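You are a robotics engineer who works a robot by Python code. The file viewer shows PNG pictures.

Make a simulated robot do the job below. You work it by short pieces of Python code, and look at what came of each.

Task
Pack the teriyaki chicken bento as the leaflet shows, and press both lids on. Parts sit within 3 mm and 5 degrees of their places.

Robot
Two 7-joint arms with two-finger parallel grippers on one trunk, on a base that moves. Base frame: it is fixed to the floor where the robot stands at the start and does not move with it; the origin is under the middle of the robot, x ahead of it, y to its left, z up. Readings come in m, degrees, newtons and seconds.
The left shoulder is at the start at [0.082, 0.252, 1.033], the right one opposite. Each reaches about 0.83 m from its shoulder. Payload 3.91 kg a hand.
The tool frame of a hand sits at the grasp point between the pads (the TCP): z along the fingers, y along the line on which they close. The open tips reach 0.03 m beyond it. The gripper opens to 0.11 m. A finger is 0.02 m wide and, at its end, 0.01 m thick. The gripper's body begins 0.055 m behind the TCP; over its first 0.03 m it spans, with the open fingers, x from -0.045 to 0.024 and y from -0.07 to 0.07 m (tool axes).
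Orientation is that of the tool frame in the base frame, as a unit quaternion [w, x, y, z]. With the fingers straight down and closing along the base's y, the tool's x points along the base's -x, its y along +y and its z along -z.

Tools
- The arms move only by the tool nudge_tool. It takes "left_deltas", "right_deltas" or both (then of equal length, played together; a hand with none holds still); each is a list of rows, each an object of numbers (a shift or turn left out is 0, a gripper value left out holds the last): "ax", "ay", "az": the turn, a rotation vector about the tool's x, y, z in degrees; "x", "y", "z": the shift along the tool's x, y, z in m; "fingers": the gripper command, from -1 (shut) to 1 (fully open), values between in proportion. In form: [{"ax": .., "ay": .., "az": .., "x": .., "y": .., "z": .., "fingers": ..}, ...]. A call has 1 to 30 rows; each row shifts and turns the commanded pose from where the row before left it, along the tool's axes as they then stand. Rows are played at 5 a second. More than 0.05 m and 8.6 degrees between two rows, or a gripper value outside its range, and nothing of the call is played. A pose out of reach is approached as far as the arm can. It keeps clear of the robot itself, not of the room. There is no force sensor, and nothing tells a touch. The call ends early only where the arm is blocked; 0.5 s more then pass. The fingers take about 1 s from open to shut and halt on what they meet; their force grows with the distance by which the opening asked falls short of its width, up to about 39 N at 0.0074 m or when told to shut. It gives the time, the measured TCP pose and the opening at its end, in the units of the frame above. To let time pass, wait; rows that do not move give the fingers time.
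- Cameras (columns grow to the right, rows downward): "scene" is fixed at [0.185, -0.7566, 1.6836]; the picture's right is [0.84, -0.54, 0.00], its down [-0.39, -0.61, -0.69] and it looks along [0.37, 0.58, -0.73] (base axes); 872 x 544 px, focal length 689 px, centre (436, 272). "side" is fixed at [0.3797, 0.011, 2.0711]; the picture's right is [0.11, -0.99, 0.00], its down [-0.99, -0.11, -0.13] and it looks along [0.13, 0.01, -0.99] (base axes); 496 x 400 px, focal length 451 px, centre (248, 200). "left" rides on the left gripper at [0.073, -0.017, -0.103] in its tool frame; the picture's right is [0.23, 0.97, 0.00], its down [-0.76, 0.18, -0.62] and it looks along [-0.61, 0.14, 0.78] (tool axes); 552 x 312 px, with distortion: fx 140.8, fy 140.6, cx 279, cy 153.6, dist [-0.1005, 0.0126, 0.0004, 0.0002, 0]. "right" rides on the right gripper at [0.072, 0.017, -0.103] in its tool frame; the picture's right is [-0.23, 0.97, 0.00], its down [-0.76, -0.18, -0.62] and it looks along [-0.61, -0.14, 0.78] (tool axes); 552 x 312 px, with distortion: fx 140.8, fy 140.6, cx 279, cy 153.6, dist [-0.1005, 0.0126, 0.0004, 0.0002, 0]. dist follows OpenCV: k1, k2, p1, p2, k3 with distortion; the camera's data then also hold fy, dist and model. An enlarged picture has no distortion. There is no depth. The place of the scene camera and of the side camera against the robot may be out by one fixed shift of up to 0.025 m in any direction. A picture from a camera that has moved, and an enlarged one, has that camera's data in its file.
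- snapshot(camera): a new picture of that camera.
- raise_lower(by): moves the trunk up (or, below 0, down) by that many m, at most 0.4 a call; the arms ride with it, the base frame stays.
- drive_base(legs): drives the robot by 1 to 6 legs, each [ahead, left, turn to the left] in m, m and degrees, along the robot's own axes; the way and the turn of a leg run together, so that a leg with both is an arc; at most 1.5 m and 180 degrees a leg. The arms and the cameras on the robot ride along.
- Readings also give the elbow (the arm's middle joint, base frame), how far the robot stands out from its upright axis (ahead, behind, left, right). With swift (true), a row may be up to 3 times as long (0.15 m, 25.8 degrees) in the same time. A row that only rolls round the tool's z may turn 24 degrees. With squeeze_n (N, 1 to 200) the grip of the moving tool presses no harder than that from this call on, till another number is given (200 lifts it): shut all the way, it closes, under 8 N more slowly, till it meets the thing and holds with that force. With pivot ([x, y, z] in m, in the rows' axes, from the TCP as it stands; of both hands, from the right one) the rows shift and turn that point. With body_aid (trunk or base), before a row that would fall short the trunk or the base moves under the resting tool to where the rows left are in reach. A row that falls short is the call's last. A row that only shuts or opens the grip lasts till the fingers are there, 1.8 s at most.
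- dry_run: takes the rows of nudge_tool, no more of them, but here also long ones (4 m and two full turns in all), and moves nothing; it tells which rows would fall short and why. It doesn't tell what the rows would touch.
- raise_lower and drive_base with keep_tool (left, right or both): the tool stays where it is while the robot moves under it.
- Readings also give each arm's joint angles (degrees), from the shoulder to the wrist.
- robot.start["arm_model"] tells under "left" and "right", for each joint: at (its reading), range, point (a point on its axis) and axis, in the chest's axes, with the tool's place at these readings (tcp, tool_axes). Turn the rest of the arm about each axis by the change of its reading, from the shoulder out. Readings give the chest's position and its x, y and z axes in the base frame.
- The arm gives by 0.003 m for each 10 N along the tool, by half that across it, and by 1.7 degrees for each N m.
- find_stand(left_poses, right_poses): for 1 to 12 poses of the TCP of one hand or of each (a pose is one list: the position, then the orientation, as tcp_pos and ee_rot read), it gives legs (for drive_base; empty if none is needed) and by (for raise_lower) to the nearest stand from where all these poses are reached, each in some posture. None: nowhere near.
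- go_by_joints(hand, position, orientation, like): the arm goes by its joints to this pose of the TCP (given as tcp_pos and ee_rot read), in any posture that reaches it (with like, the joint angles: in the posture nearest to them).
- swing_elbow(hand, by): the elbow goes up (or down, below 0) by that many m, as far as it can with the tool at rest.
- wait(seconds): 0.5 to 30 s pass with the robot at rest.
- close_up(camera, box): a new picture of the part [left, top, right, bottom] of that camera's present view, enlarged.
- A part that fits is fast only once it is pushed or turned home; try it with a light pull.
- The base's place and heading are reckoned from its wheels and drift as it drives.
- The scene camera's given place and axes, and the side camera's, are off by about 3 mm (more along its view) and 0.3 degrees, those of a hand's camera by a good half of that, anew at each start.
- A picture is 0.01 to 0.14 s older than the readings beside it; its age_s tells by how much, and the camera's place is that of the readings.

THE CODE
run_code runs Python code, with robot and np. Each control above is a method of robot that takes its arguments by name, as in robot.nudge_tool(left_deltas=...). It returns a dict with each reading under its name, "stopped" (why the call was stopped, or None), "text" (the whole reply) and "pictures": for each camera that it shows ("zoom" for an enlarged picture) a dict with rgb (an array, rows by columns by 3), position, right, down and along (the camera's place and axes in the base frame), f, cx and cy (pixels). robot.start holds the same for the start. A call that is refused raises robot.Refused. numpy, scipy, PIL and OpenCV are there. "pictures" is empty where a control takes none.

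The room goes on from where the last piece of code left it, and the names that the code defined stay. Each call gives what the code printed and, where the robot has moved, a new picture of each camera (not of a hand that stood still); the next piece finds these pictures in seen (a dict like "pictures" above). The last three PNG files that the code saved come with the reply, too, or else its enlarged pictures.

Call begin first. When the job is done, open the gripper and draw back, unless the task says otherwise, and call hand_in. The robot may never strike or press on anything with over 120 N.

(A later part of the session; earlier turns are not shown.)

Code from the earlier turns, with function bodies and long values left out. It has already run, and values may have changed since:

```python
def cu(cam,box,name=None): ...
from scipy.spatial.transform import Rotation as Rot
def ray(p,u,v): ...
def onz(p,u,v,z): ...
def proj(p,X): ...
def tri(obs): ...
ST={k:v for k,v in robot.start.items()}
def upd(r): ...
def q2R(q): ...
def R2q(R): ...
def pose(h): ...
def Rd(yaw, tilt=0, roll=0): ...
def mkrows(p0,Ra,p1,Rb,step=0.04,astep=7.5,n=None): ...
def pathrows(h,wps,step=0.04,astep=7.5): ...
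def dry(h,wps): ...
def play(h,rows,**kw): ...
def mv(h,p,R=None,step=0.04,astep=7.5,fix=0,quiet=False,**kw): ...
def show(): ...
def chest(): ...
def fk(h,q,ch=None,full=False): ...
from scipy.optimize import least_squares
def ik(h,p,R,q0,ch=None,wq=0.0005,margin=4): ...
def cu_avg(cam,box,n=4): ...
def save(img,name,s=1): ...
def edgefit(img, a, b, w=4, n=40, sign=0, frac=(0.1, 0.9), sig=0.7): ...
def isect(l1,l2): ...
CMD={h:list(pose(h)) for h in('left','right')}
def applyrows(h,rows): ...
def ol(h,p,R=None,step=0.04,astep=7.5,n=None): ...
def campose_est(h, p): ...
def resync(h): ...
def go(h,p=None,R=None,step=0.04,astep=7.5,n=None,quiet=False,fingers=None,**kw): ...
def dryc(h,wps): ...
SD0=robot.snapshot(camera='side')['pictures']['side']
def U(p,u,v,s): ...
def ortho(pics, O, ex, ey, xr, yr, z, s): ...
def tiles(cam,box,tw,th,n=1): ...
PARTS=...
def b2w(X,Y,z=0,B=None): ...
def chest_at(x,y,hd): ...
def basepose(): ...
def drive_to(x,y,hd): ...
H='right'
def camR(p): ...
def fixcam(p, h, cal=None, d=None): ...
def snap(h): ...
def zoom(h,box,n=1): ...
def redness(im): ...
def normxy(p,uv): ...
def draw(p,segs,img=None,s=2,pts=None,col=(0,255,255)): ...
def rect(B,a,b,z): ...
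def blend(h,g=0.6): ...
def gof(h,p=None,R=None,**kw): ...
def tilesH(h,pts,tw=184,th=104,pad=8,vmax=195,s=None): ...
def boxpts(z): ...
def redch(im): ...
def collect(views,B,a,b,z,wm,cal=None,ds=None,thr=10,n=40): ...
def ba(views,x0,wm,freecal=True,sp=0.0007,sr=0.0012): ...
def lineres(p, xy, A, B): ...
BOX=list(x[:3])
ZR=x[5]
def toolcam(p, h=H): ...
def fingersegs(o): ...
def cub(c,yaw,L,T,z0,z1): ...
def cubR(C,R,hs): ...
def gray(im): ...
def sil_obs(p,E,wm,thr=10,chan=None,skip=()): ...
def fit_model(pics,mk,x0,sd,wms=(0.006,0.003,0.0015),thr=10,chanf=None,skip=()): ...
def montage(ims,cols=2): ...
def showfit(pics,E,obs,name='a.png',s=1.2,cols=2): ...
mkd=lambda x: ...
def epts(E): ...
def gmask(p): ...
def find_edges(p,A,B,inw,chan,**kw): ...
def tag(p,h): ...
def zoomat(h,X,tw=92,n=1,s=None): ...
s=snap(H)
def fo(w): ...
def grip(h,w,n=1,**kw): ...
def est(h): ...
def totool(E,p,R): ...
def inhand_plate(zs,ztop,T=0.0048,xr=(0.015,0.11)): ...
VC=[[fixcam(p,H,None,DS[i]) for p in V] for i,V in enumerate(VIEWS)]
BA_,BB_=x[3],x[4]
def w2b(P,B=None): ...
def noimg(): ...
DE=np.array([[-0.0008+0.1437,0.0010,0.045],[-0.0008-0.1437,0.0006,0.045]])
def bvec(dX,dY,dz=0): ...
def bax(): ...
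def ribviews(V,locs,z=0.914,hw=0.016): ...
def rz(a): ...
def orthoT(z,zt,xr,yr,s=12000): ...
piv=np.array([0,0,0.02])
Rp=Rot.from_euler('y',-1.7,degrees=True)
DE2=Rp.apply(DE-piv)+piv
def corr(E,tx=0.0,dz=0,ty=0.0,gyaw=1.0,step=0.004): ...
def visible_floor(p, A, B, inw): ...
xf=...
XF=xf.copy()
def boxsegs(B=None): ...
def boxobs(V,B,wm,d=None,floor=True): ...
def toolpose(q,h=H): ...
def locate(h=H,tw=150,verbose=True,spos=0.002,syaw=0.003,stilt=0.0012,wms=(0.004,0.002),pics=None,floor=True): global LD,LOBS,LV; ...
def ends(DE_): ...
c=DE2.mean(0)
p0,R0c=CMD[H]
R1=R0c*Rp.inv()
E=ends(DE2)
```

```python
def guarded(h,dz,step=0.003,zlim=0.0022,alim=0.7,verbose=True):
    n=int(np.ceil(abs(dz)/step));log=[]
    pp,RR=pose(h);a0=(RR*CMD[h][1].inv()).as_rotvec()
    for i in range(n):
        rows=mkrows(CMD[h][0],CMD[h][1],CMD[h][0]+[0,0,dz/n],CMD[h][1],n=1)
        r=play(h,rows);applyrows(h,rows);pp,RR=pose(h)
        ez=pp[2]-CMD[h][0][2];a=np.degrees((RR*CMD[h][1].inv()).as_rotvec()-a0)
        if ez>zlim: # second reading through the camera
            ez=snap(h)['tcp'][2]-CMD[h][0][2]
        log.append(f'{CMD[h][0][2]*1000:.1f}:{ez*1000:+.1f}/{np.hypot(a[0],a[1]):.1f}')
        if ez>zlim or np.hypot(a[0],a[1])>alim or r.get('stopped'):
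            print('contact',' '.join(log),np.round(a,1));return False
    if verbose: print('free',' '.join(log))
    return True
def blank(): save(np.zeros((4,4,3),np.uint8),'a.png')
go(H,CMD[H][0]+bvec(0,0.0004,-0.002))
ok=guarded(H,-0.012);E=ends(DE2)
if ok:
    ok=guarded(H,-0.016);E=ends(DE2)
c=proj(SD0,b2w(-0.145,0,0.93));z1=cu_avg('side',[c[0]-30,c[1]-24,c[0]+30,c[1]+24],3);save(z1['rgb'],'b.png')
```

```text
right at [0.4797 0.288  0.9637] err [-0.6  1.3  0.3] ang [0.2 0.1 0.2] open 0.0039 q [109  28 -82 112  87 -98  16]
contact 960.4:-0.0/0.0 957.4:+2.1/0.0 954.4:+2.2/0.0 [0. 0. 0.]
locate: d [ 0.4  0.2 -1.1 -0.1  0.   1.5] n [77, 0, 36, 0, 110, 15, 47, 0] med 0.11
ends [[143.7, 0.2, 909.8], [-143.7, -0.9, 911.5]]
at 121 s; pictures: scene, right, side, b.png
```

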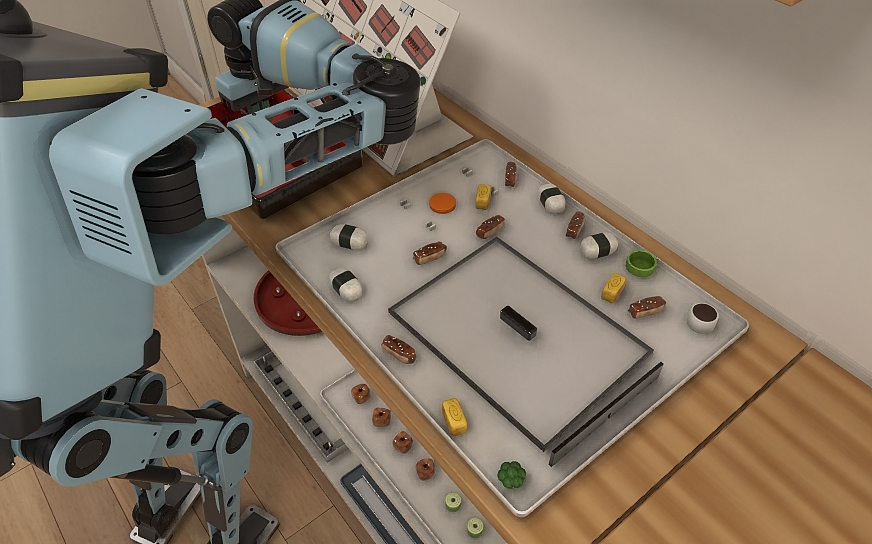

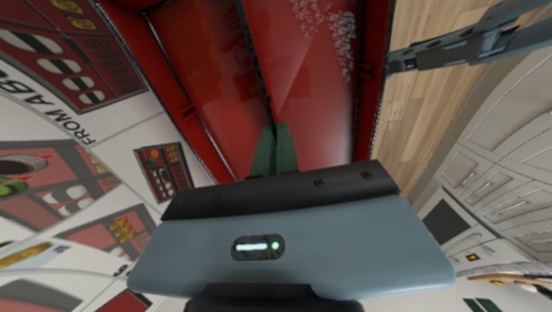

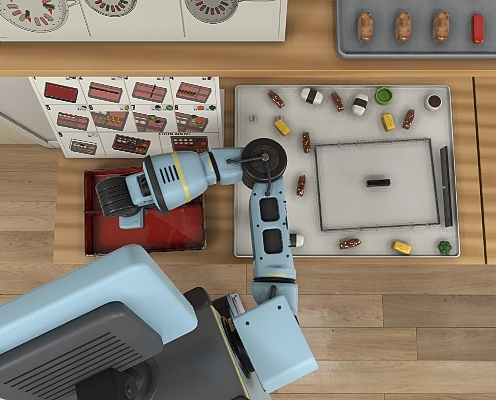

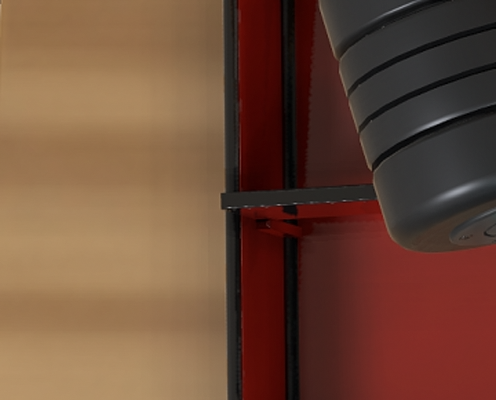

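```python
ok=guarded(H,-0.009,zlim=0.003);E=ends(DE2)
if ok:
    ok=guarded(H,-0.012,zlim=0.003);E=ends(DE2)
if ok:
    ok=guarded(H,-0.005,step=0.0025,zlim=0.003);E=ends(DE2)
c=proj(SD0,b2w(-0.145,0,0.93));z1=cu_avg('side',[c[0]-30,c[1]-24,c[0]+30,c[1]+24],3);save(z1['rgb'],'b.png')
```

```text
free 951.4:+0.5/0.2 948.4:+0.3/0.2 945.4:+2.2/0.2
locate: d [-0.7 -0.2 -0.7 -0.6  0.1  1.9] n [59, 0, 35, 0, 94, 6, 47, 0] med 0.12
ends [[143.7, 0.2, 901.1], [-143.7, -0.7, 902.7]]
free 942.4:+1.3/0.1 939.4:+2.1/0.1 936.4:+1.5/0.1 933.4:+1.6/0.3
locate: d [ 0.2  0.  -1.1 -0.4  0.   0.6] n [52, 0, 31, 0, 88, 0, 42, 0] med 0.12
ends [[144.9, 0.3, 889.4], [-142.5, -0.8, 890.6]]
contact 930.9:+3.8/0.3 [-0.3 -0.  -0.1]
locate: d [ 0.4  0.1 -0.4 -0.3 -0.   1.2] n [51, 0, 30, 0, 86, 0, 41, 0] med 0.12
ends [[144.4, 0.3, 889.4], [-143.0, -0.8, 888.9]]
at 126 s; pictures: scene, right, side, b.png
```

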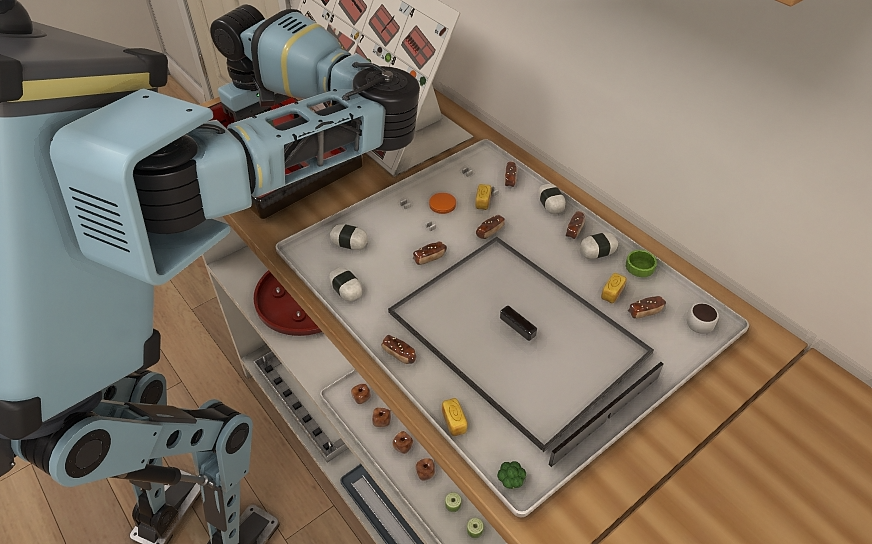

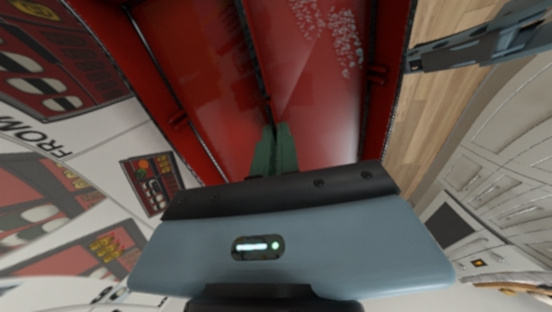

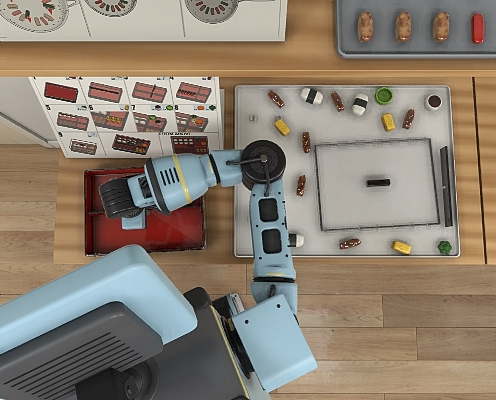

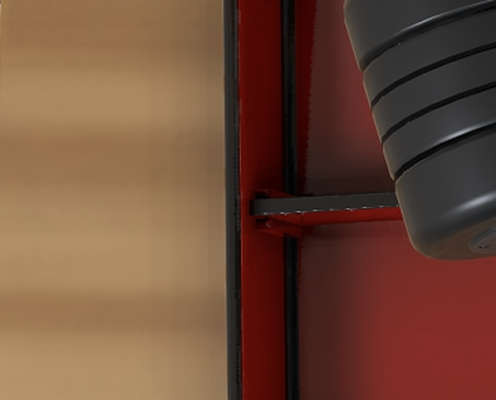

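```python
go(H,CMD[H][0]+[0,0,-0.002]);E=ends(DE2)
go(H,CMD[H][0]+[0,0,0.004])
grip(H,0.03,2)
go(H,CMD[H][0]+[0,0,0.05],step=0.02)
gof(H,b2w(0.0,0.03,1.06),Rd(BOX[2]+20),fingers=1.0)
p,R=locate()
xl=[*b2w(0,0)[:2],BOX[2]-90,0.2874,0.0048,0.888,0.922]
im=ortho(LV,b2w(0,0),*bax(),(-0.16,0.16),(-0.03,0.03),0.922,4000)
save(np.clip(im*1.8,0,255).astype(np.uint8),'a.png')
```

```text
right at [0.4792 0.2876 0.9348] err [-1.1  0.9  5.9] ang [ 0.  -0.2  0.1] open 0.0039 q [107  27 -85 111  84 -95  15]
!! time_s: 126.7
left_tcp_pos: [0.007, 0.7021, 1.0819]
left_ee_rot: [0.001, -0.277, 0.961, 0.0]
left_opening: 0.11
left_joint angles: [130.7, 109.3, -77.3, 125.0, -78.0, 115.0, -162.1]
left_elbow: [-0.2513, 0.6085, 1.1355]
right_tcp_pos: [0.4792, 0.2876, 0.9348]
right_ee_rot: [0.008, 0.766, -0.643, 0.013]
right_opening: 0.0039
right_joint angles: [106.9, 27.4, -85.2, 111.1, 83.7, -95.3, 15.3]
right_e
locate: d [ 0.5  0.1 -0.4 -0.2 -0.   1.2] n [51, 0, 30, 0, 86, 0, 41, 0] med 0.11
ends [[144.4, 0.2, 889.4], [-143.0, -0.7, 888.8]]
right at [0.4793 0.2876 0.9348] err [-1.   0.9  1.9] ang [-0.   0.   0.1] open 0.0039 q [107  27 -85 111  84 -95  15]
right at [0.4794 0.2887 0.9847] err [-0.9  2.   1.8] ang [-0.   0.   0.1] open 0.03 q [ 111   27  -81  111   89 -100   16]
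right at [0.5089 0.2948 1.06  ] err [0.6 1.1 0. ] ang [-0.2  0.2  0. ] open 0.1101 q [ 122   28  -80  104   99 -101   80]
locate: d [-0.1 -0.5  0.   0.3  1.   0.5] n [71, 55, 44, 43, 78, 48, 0, 42] med 0.11
at 131 s; pictures: scene, right, side, a.png
```

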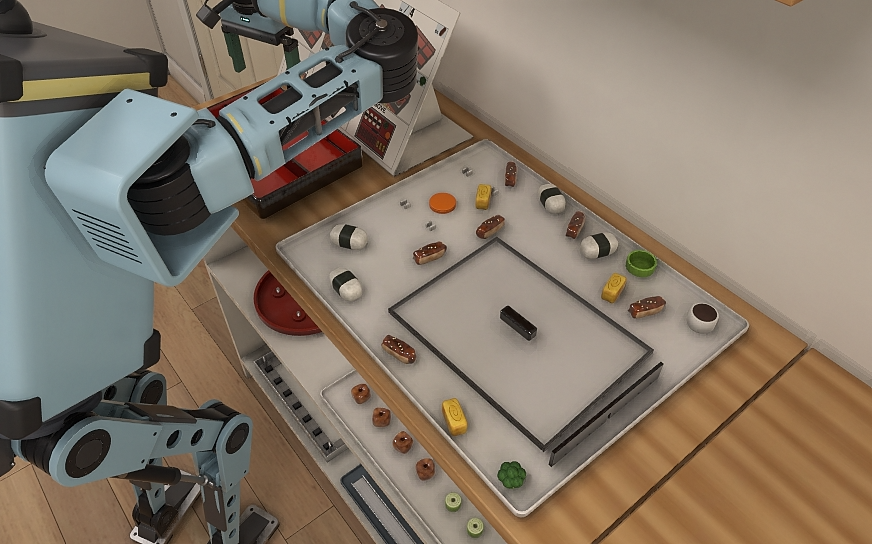

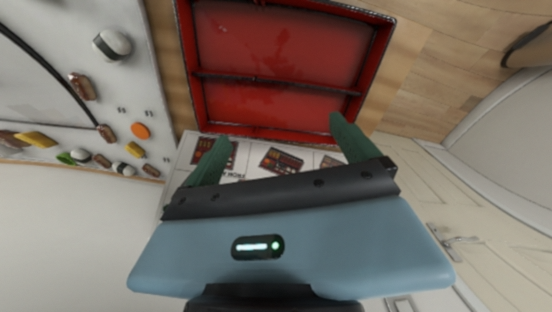

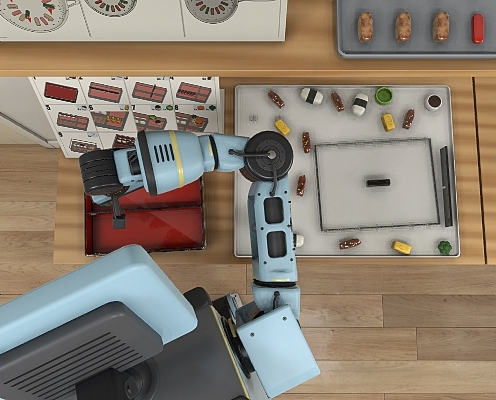

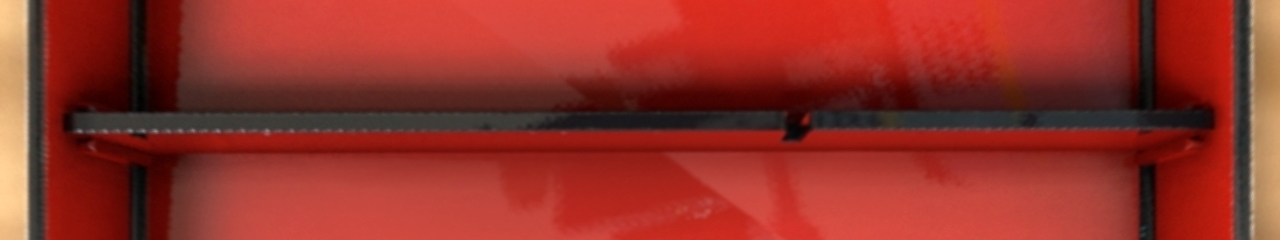

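```python
xs0=[0.627,-0.475,6.8,0.207,0.0048,0.8865,0.9205]
wps=[((0.52,0.1,1.06),Rd(10)),((0.60,-0.2,1.04),Rd(-20)),((0.62,-0.43,1.03),Rd(-60))]
if dryc(H,wps):
    for P,R in wps: gof(H,P,R)
    V1=tilesH(H,epts(mkd(xs0)),tw=130,th=74)
    gof(H,(0.61,-0.485,1.01),Rd(6.8));V2=tilesH(H,epts(mkd(xs0)),tw=130,th=74)
    print(len(V1),len(V2))
    xs1,ob=fit_model(V1+V2,mkd,xs0,[.01,.01,2,.002,.0002,.002,.002],wms=(0.008,0.004,0.002))
    showfit((V1+V2)[:6],mkd(xs1),ob,s=1)
```

```text
every row is in reach
right at [0.5205 0.1001 1.0592] err [ 0.5  0.1 -0.8] ang [0.2 0.  0.2] open 0.1101 q [ 121   63  -77  131  104 -102   92]
right at [ 0.6015 -0.1994  1.0413] err [1.5 0.6 1.3] ang [ 0.1 -0.2  0.2] open 0.1101 q [ 118  110  -76  118   97 -105   60]
right at [ 0.6165 -0.4311  1.0309] err [-3.5 -1.1  0.9] ang [ 0.  -0.2 -0.3] open 0.1101 q [106 118 -74  80  93 -98  56]
right at [ 0.6101 -0.484   1.0107] err [0.1 1.  0.7] ang [-0.1  0.3 -0. ] open 0.1101 q [106 116 -79  69  93 -95 -21]
2 3
fit [ 0.6281 -0.4774  6.7876  0.2077  0.0045  0.8862  0.92  ] n 408 med mm 0.08
at 139 s; pictures: scene, right, side, a.png
```

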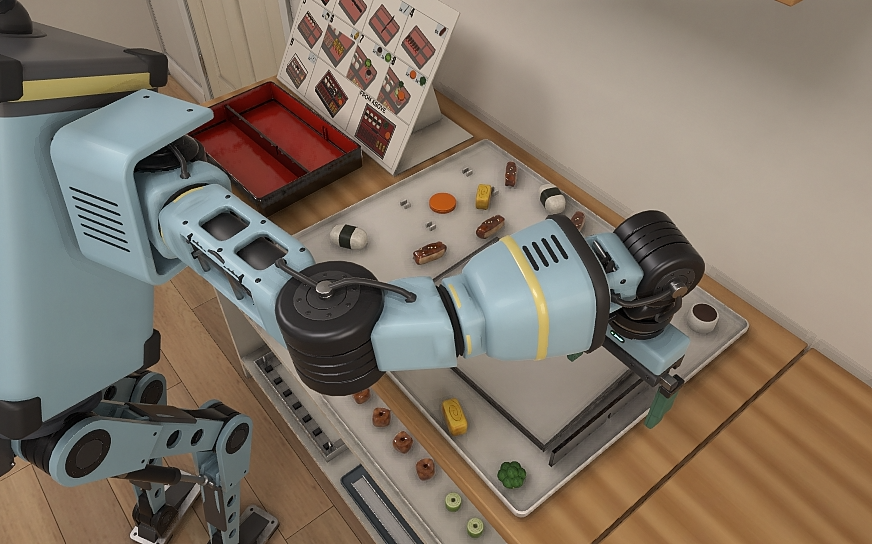

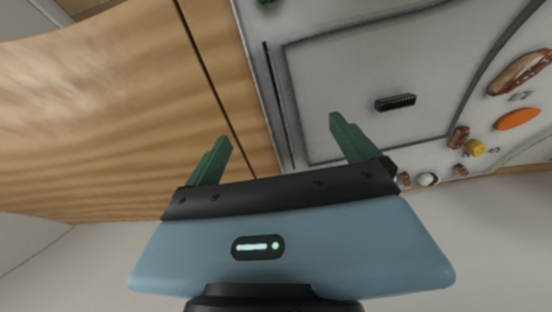

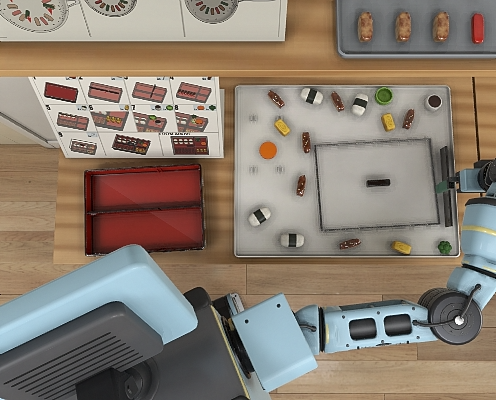

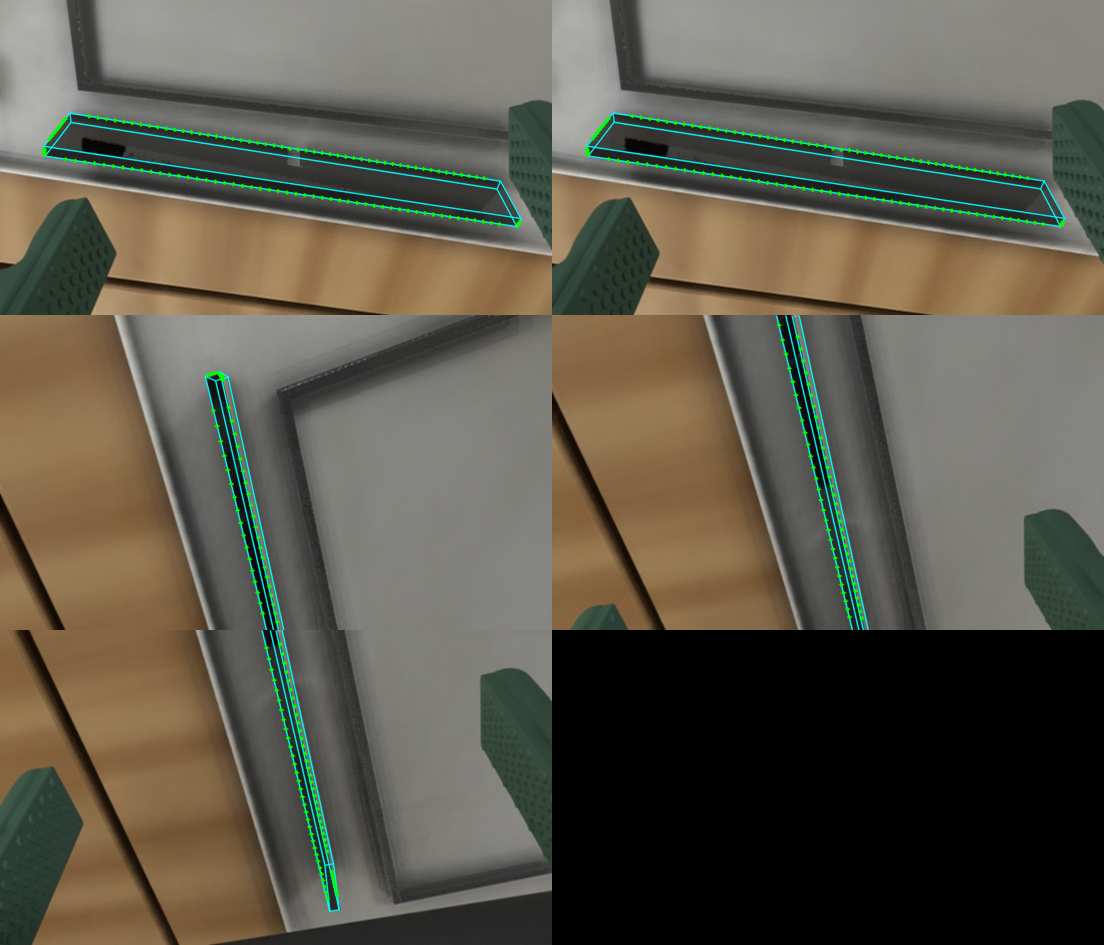

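```python
YC=0.0008  # centre of the fingers as the camera sees it, tool y
Rs=Rd(6.8);Pg=np.array([xs1[0],xs1[1],0.932])+Rs.apply([0.02,-YC,0])
gof(H,Pg+[0,0,0.035],Rs,fingers=fo(0.026),step=0.02);grip(H,0.026,2)
z=zoom(H,[215,0,345,175]);xs2,ob=fit_model([z],mkd,xs1,[.002,.002,.3,1e-5,1e-5,1e-5,1e-5],wms=(0.003,0.002))
print('tcp',z['tcp'],'want',Pg)
gof(H,Pg,Rs,step=0.012)
print(grip(H,0.012,1),grip(H,0.0,2))
pg=est(H);Rg=CMD[H][1];print(pg)
go(H,CMD[H][0]+[0,0,0.012],step=0.006)
go(H,CMD[H][0]+[0,0,0.048],step=0.015)
zh=zoom(H,[200,0,320,68],2);zi=zoom(H,[210,60,330,128],2)
ztop=pg[2]-0.920
cc=inhand_plate([zh,zi],ztop,xr=(0.015,0.08))
Et=totool(mkd(xs1),pg,Rg)
im=orthoT(zh,ztop,(0.06,0.10),(-0.008,0.012));im[::6,int(0.024*12000)]=(0,255,255)
save(montage([draw(toolcam(z),[e[:2] for e in Et],s=1) for z in(zh,zi)]+[im],2),'a.png')
```

```text
right at [ 0.6071 -0.4803  0.9659] err [-1.3  0.3 -1.1] ang [-0.2 -0.4 -0.1] open 0.0264 q [108 117 -88  72  94 -87 -20]
fit [ 0.6275 -0.4778  6.7797  0.2077  0.0045  0.8862  0.92  ] n 50 med mm 0.07
tcp [ 0.6069 -0.481   0.9668] want [ 0.6084 -0.4806  0.932 ]
right at [ 0.6094 -0.481   0.9325] err [ 1.  -0.4  0.5] ang [ 0.2  0.1 -0.1] open 0.0264 q [112 116 -95  71  94 -83 -20]
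0.0124 0.004
[ 0.6077 -0.4811  0.9317]
right at [ 0.6073 -0.4817  0.9455] err [-1.7 -0.9  1.2] ang [ 0.1  0.1 -0.1] open 0.004 q [111 116 -92  71  94 -85 -20]
right at [ 0.6073 -0.4816  0.994 ] err [-1.7 -0.8  1.7] ang [ 0.1  0.2 -0.1] open 0.004 q [108 117 -83  70  93 -92 -21]
edge 1 slope deg 0.13 y0 mm 3.24 50 0.01878739859651865
edge -1 slope deg 0.08 y0 mm -1.55 50 0.015320316368517906
at 145 s; pictures: scene, right, side, a.png
```

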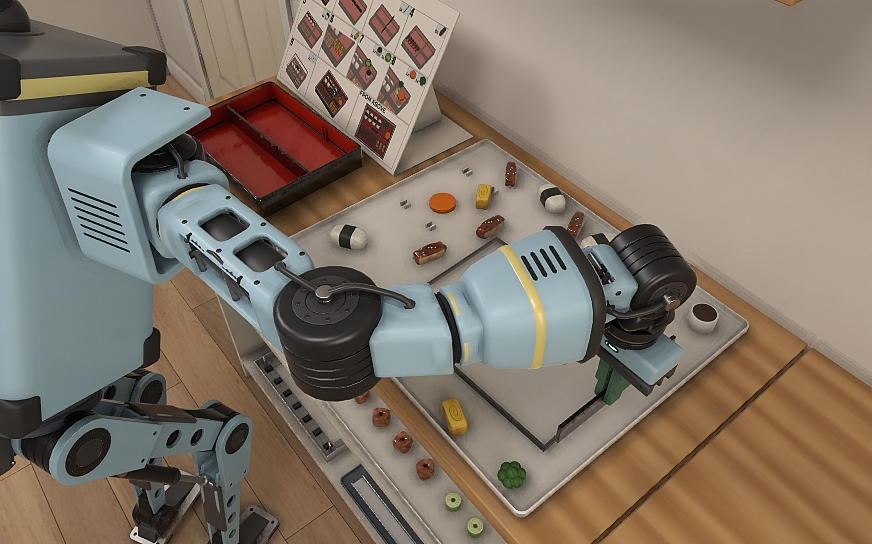

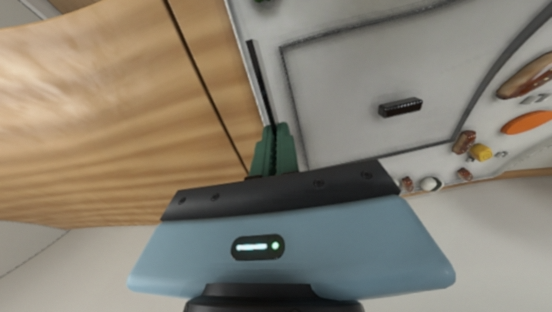

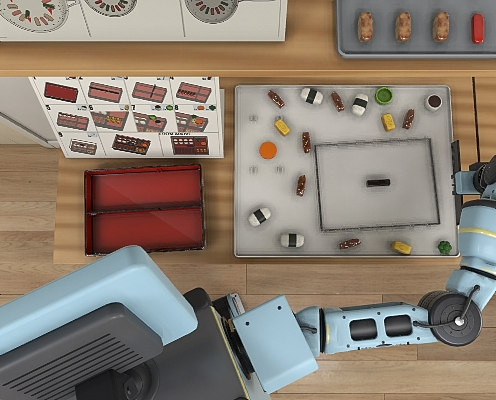

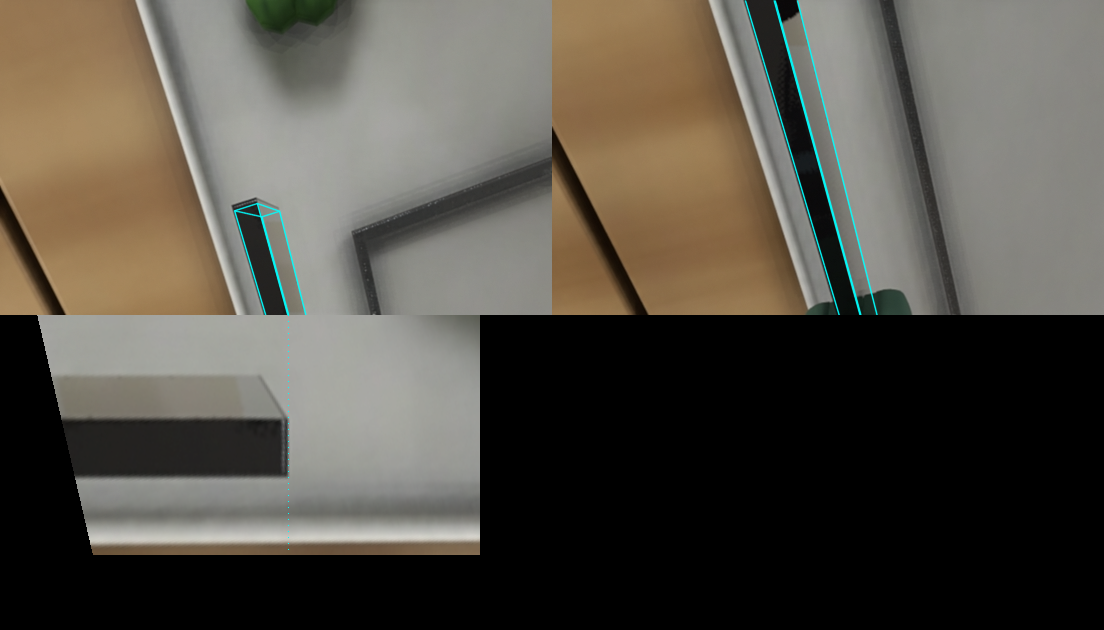

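```python
DS2=np.array([[-0.1236,0.0006,ztop+0.034],[0.0839,0.0010,ztop+0.034]])
wps=[((0.56,-0.22,1.01),Rd(8)),((0.51,0.0,1.01),Rd(9)),((0.485,0.12,1.01),Rd(BOX[2])),(b2w(0.0402+YC,-0.0199,1.0),Rd(BOX[2]))]
if dryc(H,wps):
    for P,R in wps:
        if not gof(H,P,R,step=0.03):break
    E=ends(DS2)
    corr(E,tx=0.0402,dz=0.932-E[:,2].min(),step=0.008);E=ends(DS2)
    blank()
```

```text
every row is in reach
right at [ 0.5609 -0.2239  1.0125] err [ 0.9 -3.9  2.5] ang [-0.   0.   0.3] open 0.004 q [108 120 -76 124  97 -94  29]
right at [0.5087 0.002  1.009 ] err [-1.3  2.  -1. ] ang [-0.1  0.2  0.2] open 0.004 q [108  86 -72 143  98 -97  80]
right at [0.4855 0.1198 1.01  ] err [ 0.5 -0.2 -0. ] ang [ 0.1 -0.1 -0.2] open 0.004 q [ 108   58  -73  137   96 -100  102]
right at [0.464  0.2444 0.9982] err [-2.1 -0.4 -1.8] ang [0.1 0.  0.3] open 0.004 q [ 111   34  -78  122   92 -100  110]
locate: d [ 0.5  0.1 -0.3  0.1  0.6  1. ] n [0, 57, 67, 69, 33, 54, 0, 74] med 0.1
ends [[40.3, 101.2, 952.5], [40.8, -106.3, 952.6]]
right at [0.4677 0.2448 0.9789] err [ 0.4 -0.5  0.5] ang [-0.1 -0.   0.1] open 0.004 q [109  34 -79 122  89 -99 109]
locate: d [-0.1  0.  -1.2 -0.1  0.5  1.1] n [0, 49, 80, 66, 0, 57, 0, 71] med 0.11
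ends [[40.3, 104.6, 933.1], [41.0, -102.9, 932.8]]
at 153 s; pictures: scene, right, side
```

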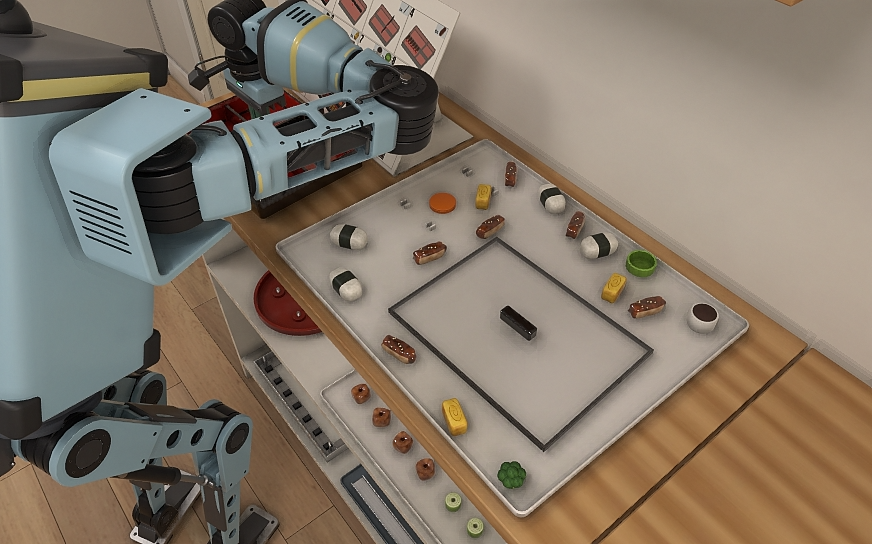

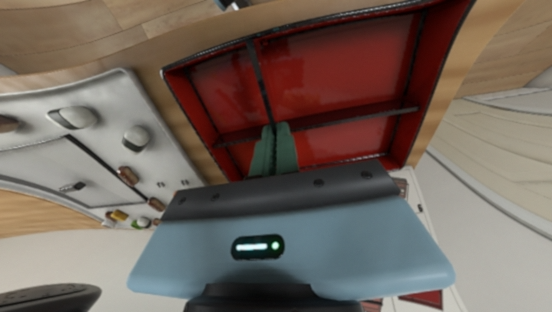

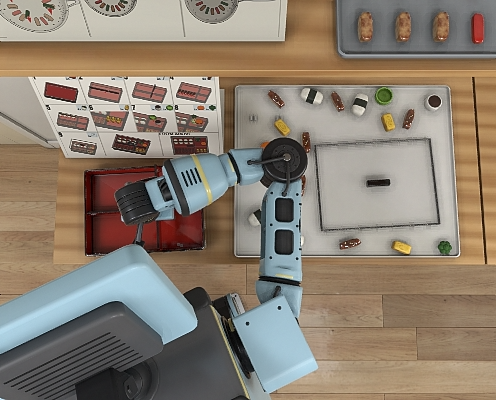

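```python
corr(E,tx=0.0402,dz=-0.003,gyaw=0);E=ends(DS2)
for i in range(2):
    c=E.mean(0)
    if abs(c[1])<0.0005: break
    corr(E,tx=0.0402,gyaw=0);E=ends(DS2)
z=zoom(H,[205,15,297,67],2);save(np.clip(z['rgb']*1.8,0,255).astype(np.uint8),'a.png')
if abs(E.mean(0)[1])<0.0007:
    ok=guarded(H,-0.006,step=0.002,zlim=0.0028,alim=0.5);E=ends(DS2)
    z=zoom(H,[205,15,297,67],2);save(np.clip(z['rgb']*1.8,0,255).astype(np.uint8),'b.png')
```

```text
right at [0.4674 0.2454 0.9754] err [ 1.  -0.2 -0. ] ang [-0.1 -0.   0.1] open 0.004 q [108  34 -79 122  88 -99 109]
locate: d [-0.2 -0.5 -0.3 -0.1  0.1  0.4] n [0, 48, 78, 66, 0, 56, 0, 71] med 0.09
ends [[39.5, 103.9, 929.6], [40.2, -103.6, 929.4]]
free 973.4:-0.9/0.0 971.4:+0.2/0.0 969.4:-1.6/0.2
locate: d [ 0.6 -0.4 -0.8 -0.2  0.4 -0.1] n [0, 46, 75, 65, 0, 52, 0, 67] med 0.1
ends [[39.3, 103.5, 922.0], [40.0, -104.0, 922.0]]
at 155 s; pictures: scene, right, side, a.png, b.png
```

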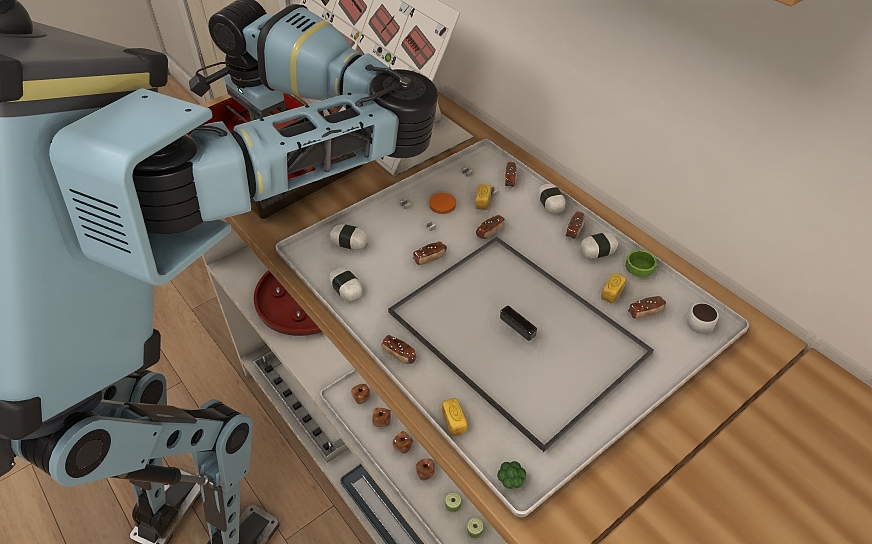

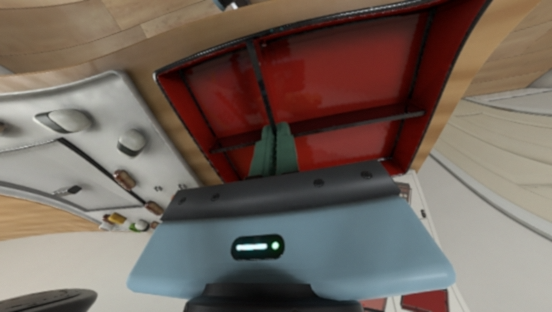

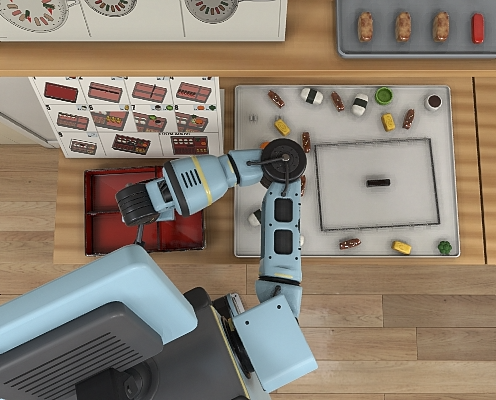

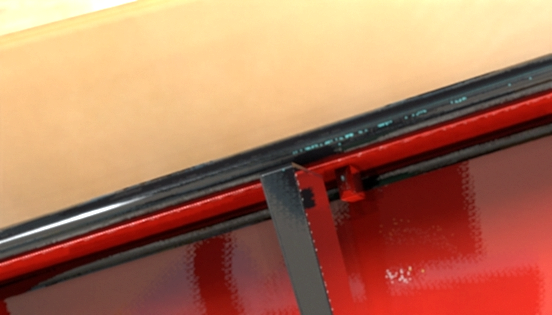

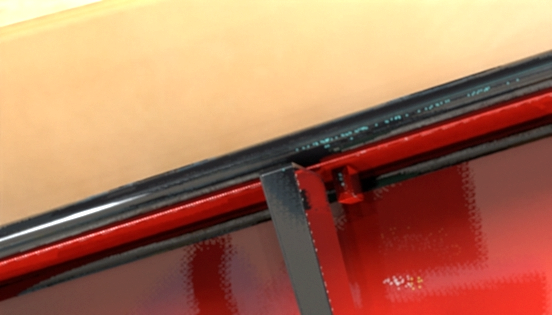

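```python
corr(E,tx=0.0402,dz=-0.003,gyaw=0);E=ends(DS2)
ok=guarded(H,-0.010,step=0.0025,zlim=0.0026,alim=0.6);E=ends(DS2)
if ok:
    ok=guarded(H,-0.010,step=0.0025,zlim=0.0026,alim=0.6);E=ends(DS2)
if ok:
    ok=guarded(H,0.8865-E[:,2].mean(),step=0.0025,zlim=0.0026,alim=0.6);E=ends(DS2)
z=zoom(H,[205,15,297,67],2);save(np.clip(z['rgb']*1.8,0,255).astype(np.uint8),'b.png')
```

```text
right at [0.4666 0.2459 0.9652] err [-0.1  0.8 -1.2] ang [-0.1 -0.   0.1] open 0.004 q [107  34 -80 122  87 -98 109]
locate: d [-0.1 -0.9 -0.5 -0.1 -0.1 -0. ] n [0, 45, 72, 65, 0, 52, 0, 65] med 0.09
ends [[39.7, 103.6, 919.6], [40.4, -103.9, 919.6]]
free 963.9:-0.6/0.0 961.4:+0.5/0.0 958.9:-1.3/0.1 956.4:-1.0/0.0
locate: d [ 0.3 -0.5  0.2  0.  -0.2  1.7] n [0, 43, 66, 63, 0, 50, 0, 73] med 0.08
ends [[39.6, 104.0, 910.2], [40.0, -103.5, 910.2]]
free 953.9:+1.5/0.0 951.4:+0.7/0.0 948.9:-0.4/0.0 946.4:-0.8/0.1
locate: d [ 0.1 -0.4 -0.6 -0.2  0.6  0.6] n [0, 40, 63, 59, 0, 48, 0, 57] med 0.08
ends [[39.7, 104.1, 899.7], [40.0, -103.4, 899.7]]
free 944.2:-0.9/0.2 942.0:+0.7/0.1 939.8:+0.2/0.1 937.6:-0.2/0.2 935.4:-0.9/0.1 933.2:+1.1/0.1
locate: d [-0.1 -0.2 -0.4 -0.2  0.3  0. ] n [0, 37, 50, 56, 0, 44, 0, 52] med 0.1
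ends [[39.5, 103.5, 888.5], [40.2, -104.0, 889.0]]
at 164 s; pictures: scene, right, side, b.png
```

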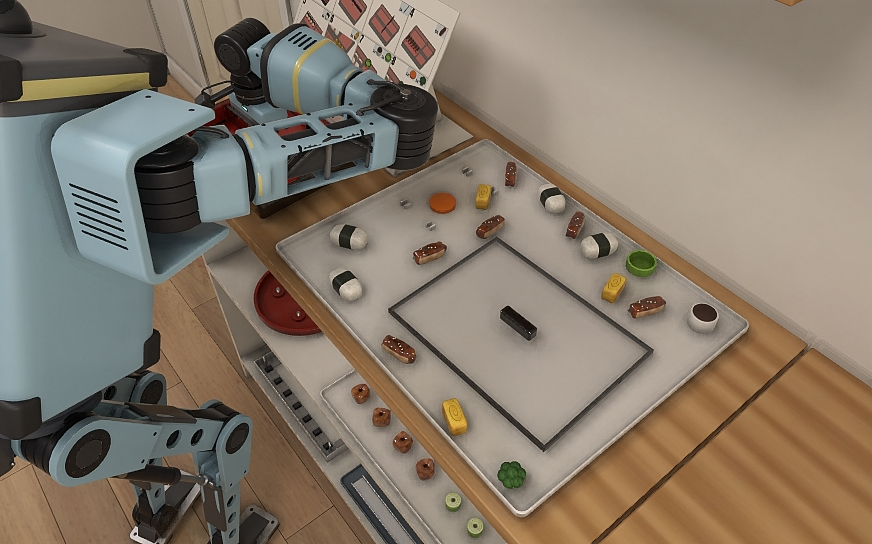

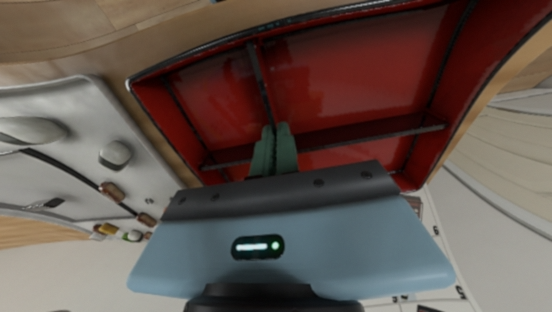

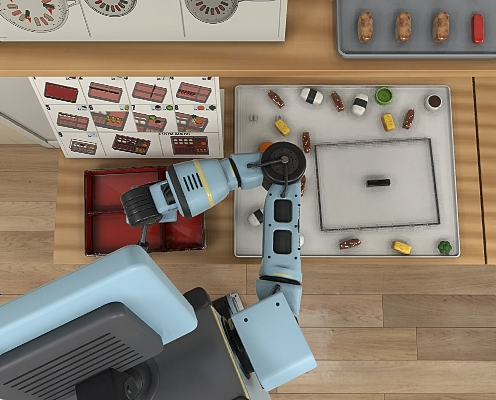

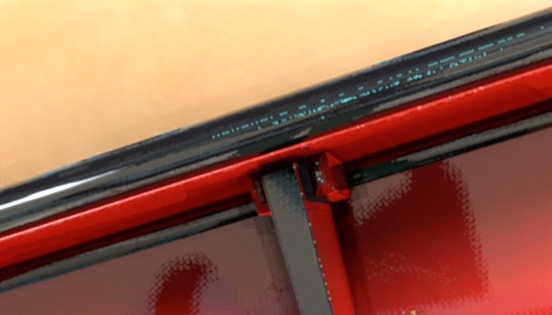

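```python
def go(h,p=None,R=None,step=0.04,astep=7.5,n=None,quiet=False,fingers=None,**kw):
    R=CMD[h][1] if R is None else R
    p=CMD[h][0] if p is None else np.array(p,float)
    rows=mkrows(CMD[h][0],CMD[h][1],p,R,step,astep,n)
    if fingers is not None: rows[0]['fingers']=fingers
    r=play(h,rows,**kw);applyrows(h,rows);pp,RR=pose(h)
    e=(pp-CMD[h][0])*1000;a=np.degrees((RR*CMD[h][1].inv()).as_rotvec())
    bad=bool(r.get('stopped')) or np.abs(e).max()>6 or np.abs(a).max()>1.5
    if not quiet or bad: print('!!' if bad else '',h,'at',pp,'err',np.round(e,1),'ang',np.round(a,1),'open',ST[h+'_opening'],'q',np.round(ST[h+'_joint angles']).astype(int))
    if r.get('stopped'): resync(h)
    return not bad
go(H,CMD[H][0]+[0,0,-0.003]);E=ends(DS2)
go(H,CMD[H][0]+[0,0,0.004])
grip(H,0.026,2)
go(H,CMD[H][0]+[0,0,0.05],step=0.02)
gof(H,b2w(0.02,0.03,1.05),Rd(BOX[2]+20),fingers=1.0)
p,R=locate()
im=ortho(LV,b2w(0,0),*bax(),(-0.16,0.16),(-0.12,0.12),0.922,3000)
save(np.clip(im*1.8,0,255).astype(np.uint8),'a.png')
```

```text
right at [0.4661 0.2457 0.9343] err [-0.6  0.6  4.1] ang [0.  0.1 0.2] open 0.004 q [104  35 -82 122  83 -96 108]
locate: d [-0.1 -0.3 -0.5 -0.3  0.4 -0. ] n [0, 36, 51, 56, 0, 44, 0, 52] med 0.1
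ends [[39.5, 103.5, 888.5], [40.1, -104.0, 889.0]]
 right at [0.4661 0.2457 0.9343] err [-0.6  0.6  0.1] ang [0.  0.1 0.2] open 0.004 q [104  34 -82 122  83 -96 108]
 right at [0.4666 0.2447 0.9821] err [-0.1 -0.4 -2.1] ang [-0.3 -0.3  0.1] open 0.0255 q [ 108   34  -79  122   89 -100  109]
 right at [0.5138 0.2717 1.0496] err [ 2.1 -2.3 -0.4] ang [-0.2 -0.1  0.2] open 0.11 q [ 118   32  -78  108   97 -102   80]
locate: d [-0.3  0.1  0.2  0.6  0.8  1.2] n [62, 52, 39, 43, 67, 45, 0, 43] med 0.11
at 168 s; pictures: scene, right, side, a.png
```

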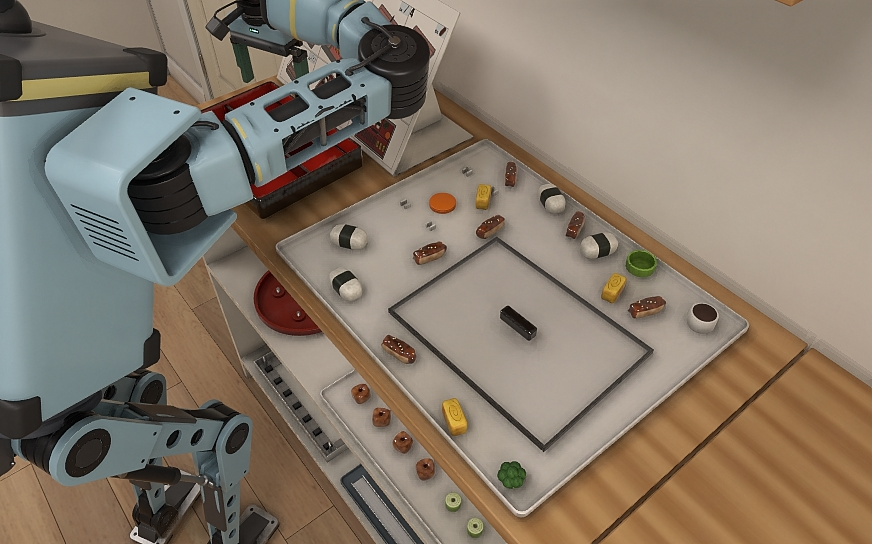

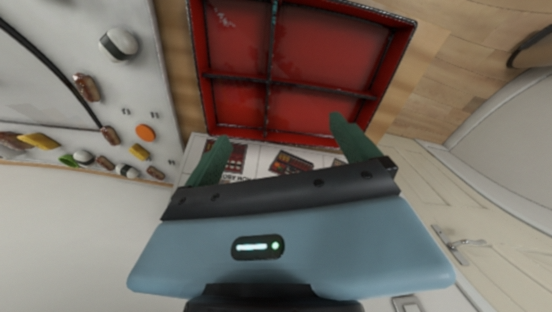

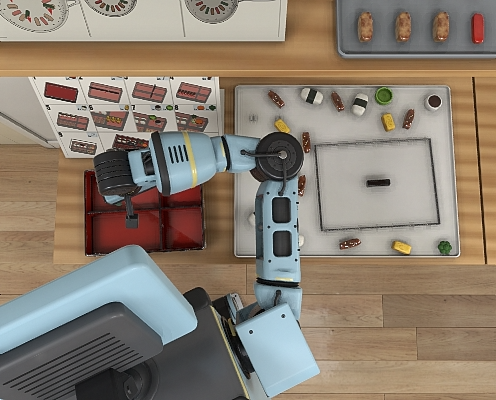

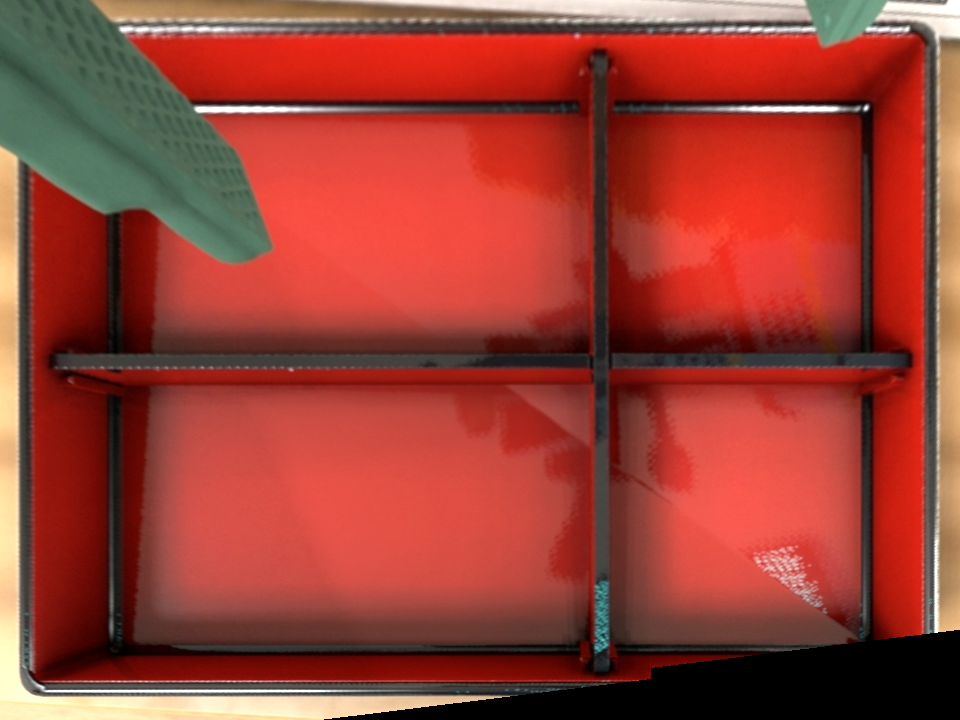

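```python
TGT={}
for k in range(6): TGT[f'c{k}']=(-0.0538+(k-2.5)*0.02886,-0.0539)
for k in range(4): TGT[f'r{k}']=(-0.0539+(k-1.5)*0.0428,0.0541)
for k in range(3): TGT[f't{k}']=(0.0939+(k-1)*0.0311,-0.0539)
TGT['g']=(0.0716,0.0760);TGT['s']=(0.1165,0.0313)
ZT=0.8862;ZF=0.888
CAMT=toolcam(s)['position'];print(CAMT)
def above(P,yaw,z=0.985,**kw):
    R=Rd(yaw);o=R.apply(CAMT);return gof(H,(P[0]-o[0],P[1]-o[1],z),R,**kw)
def topview(p,P,th,z,hw=0.04,s=6000):
    # columns along the part's right, 'th' direction up
    a=np.radians(th);return ortho(p if isinstance(p,list) else [p],P,(np.sin(a),-np.cos(a)),(np.cos(a),np.sin(a)),(-hw,hw),(-hw,hw),z,s)
OFF=np.array([0.004,0.0005])
P=np.array(PARTS['C4'][:2])+OFF
gof(H,(0.53,0.08,1.04),Rd(60))
above(P,97.5,0.975);za=zoomat(H,(*P,0.9),92,3)
gof(H,(*P,0.955),Rd(97.5));zb=zoomat(H,(*P,0.9),92,3)
gof(H,(P[0],P[1]+0.01,0.965),Rd(97.5,-30));zc=zoomat(H,(*P,0.9),92,3)
save(montage([za['rgb'],zb['rgb'],zc['rgb']],2),'a.png',1.3)
save(montage([topview(z,P,7.5,0.905) for z in(za,zb,zc)],3),'b.png')
```

```text
[ 0.0744  0.02   -0.1051]
 right at [0.5285 0.0842 1.0404] err [-1.5  4.2  0.4] ang [ 0.1 -0.2 -0.1] open 0.11 q [ 114   67  -71  133  101 -103   40]
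 right at [ 0.7138 -0.0331  0.9742] err [-0.3 -3.  -0.8] ang [-0.3  0.2 -0.3] open 0.11 q [108  77 -78 100  89 -95 -42]
 right at [ 0.7031 -0.1062  0.9542] err [-0.9  0.3 -0.8] ang [-0.1  0.1 -0.1] open 0.11 q [104  87 -78 102  89 -90 -51]
 right at [ 0.7035 -0.0969  0.9664] err [-0.5 -0.4  1.4] ang [ 0.2 -0.4  0. ] open 0.11 q [100  94 -79  94 119 -74 -70]
at 173 s; pictures: scene, right, side, a.png, b.png
```

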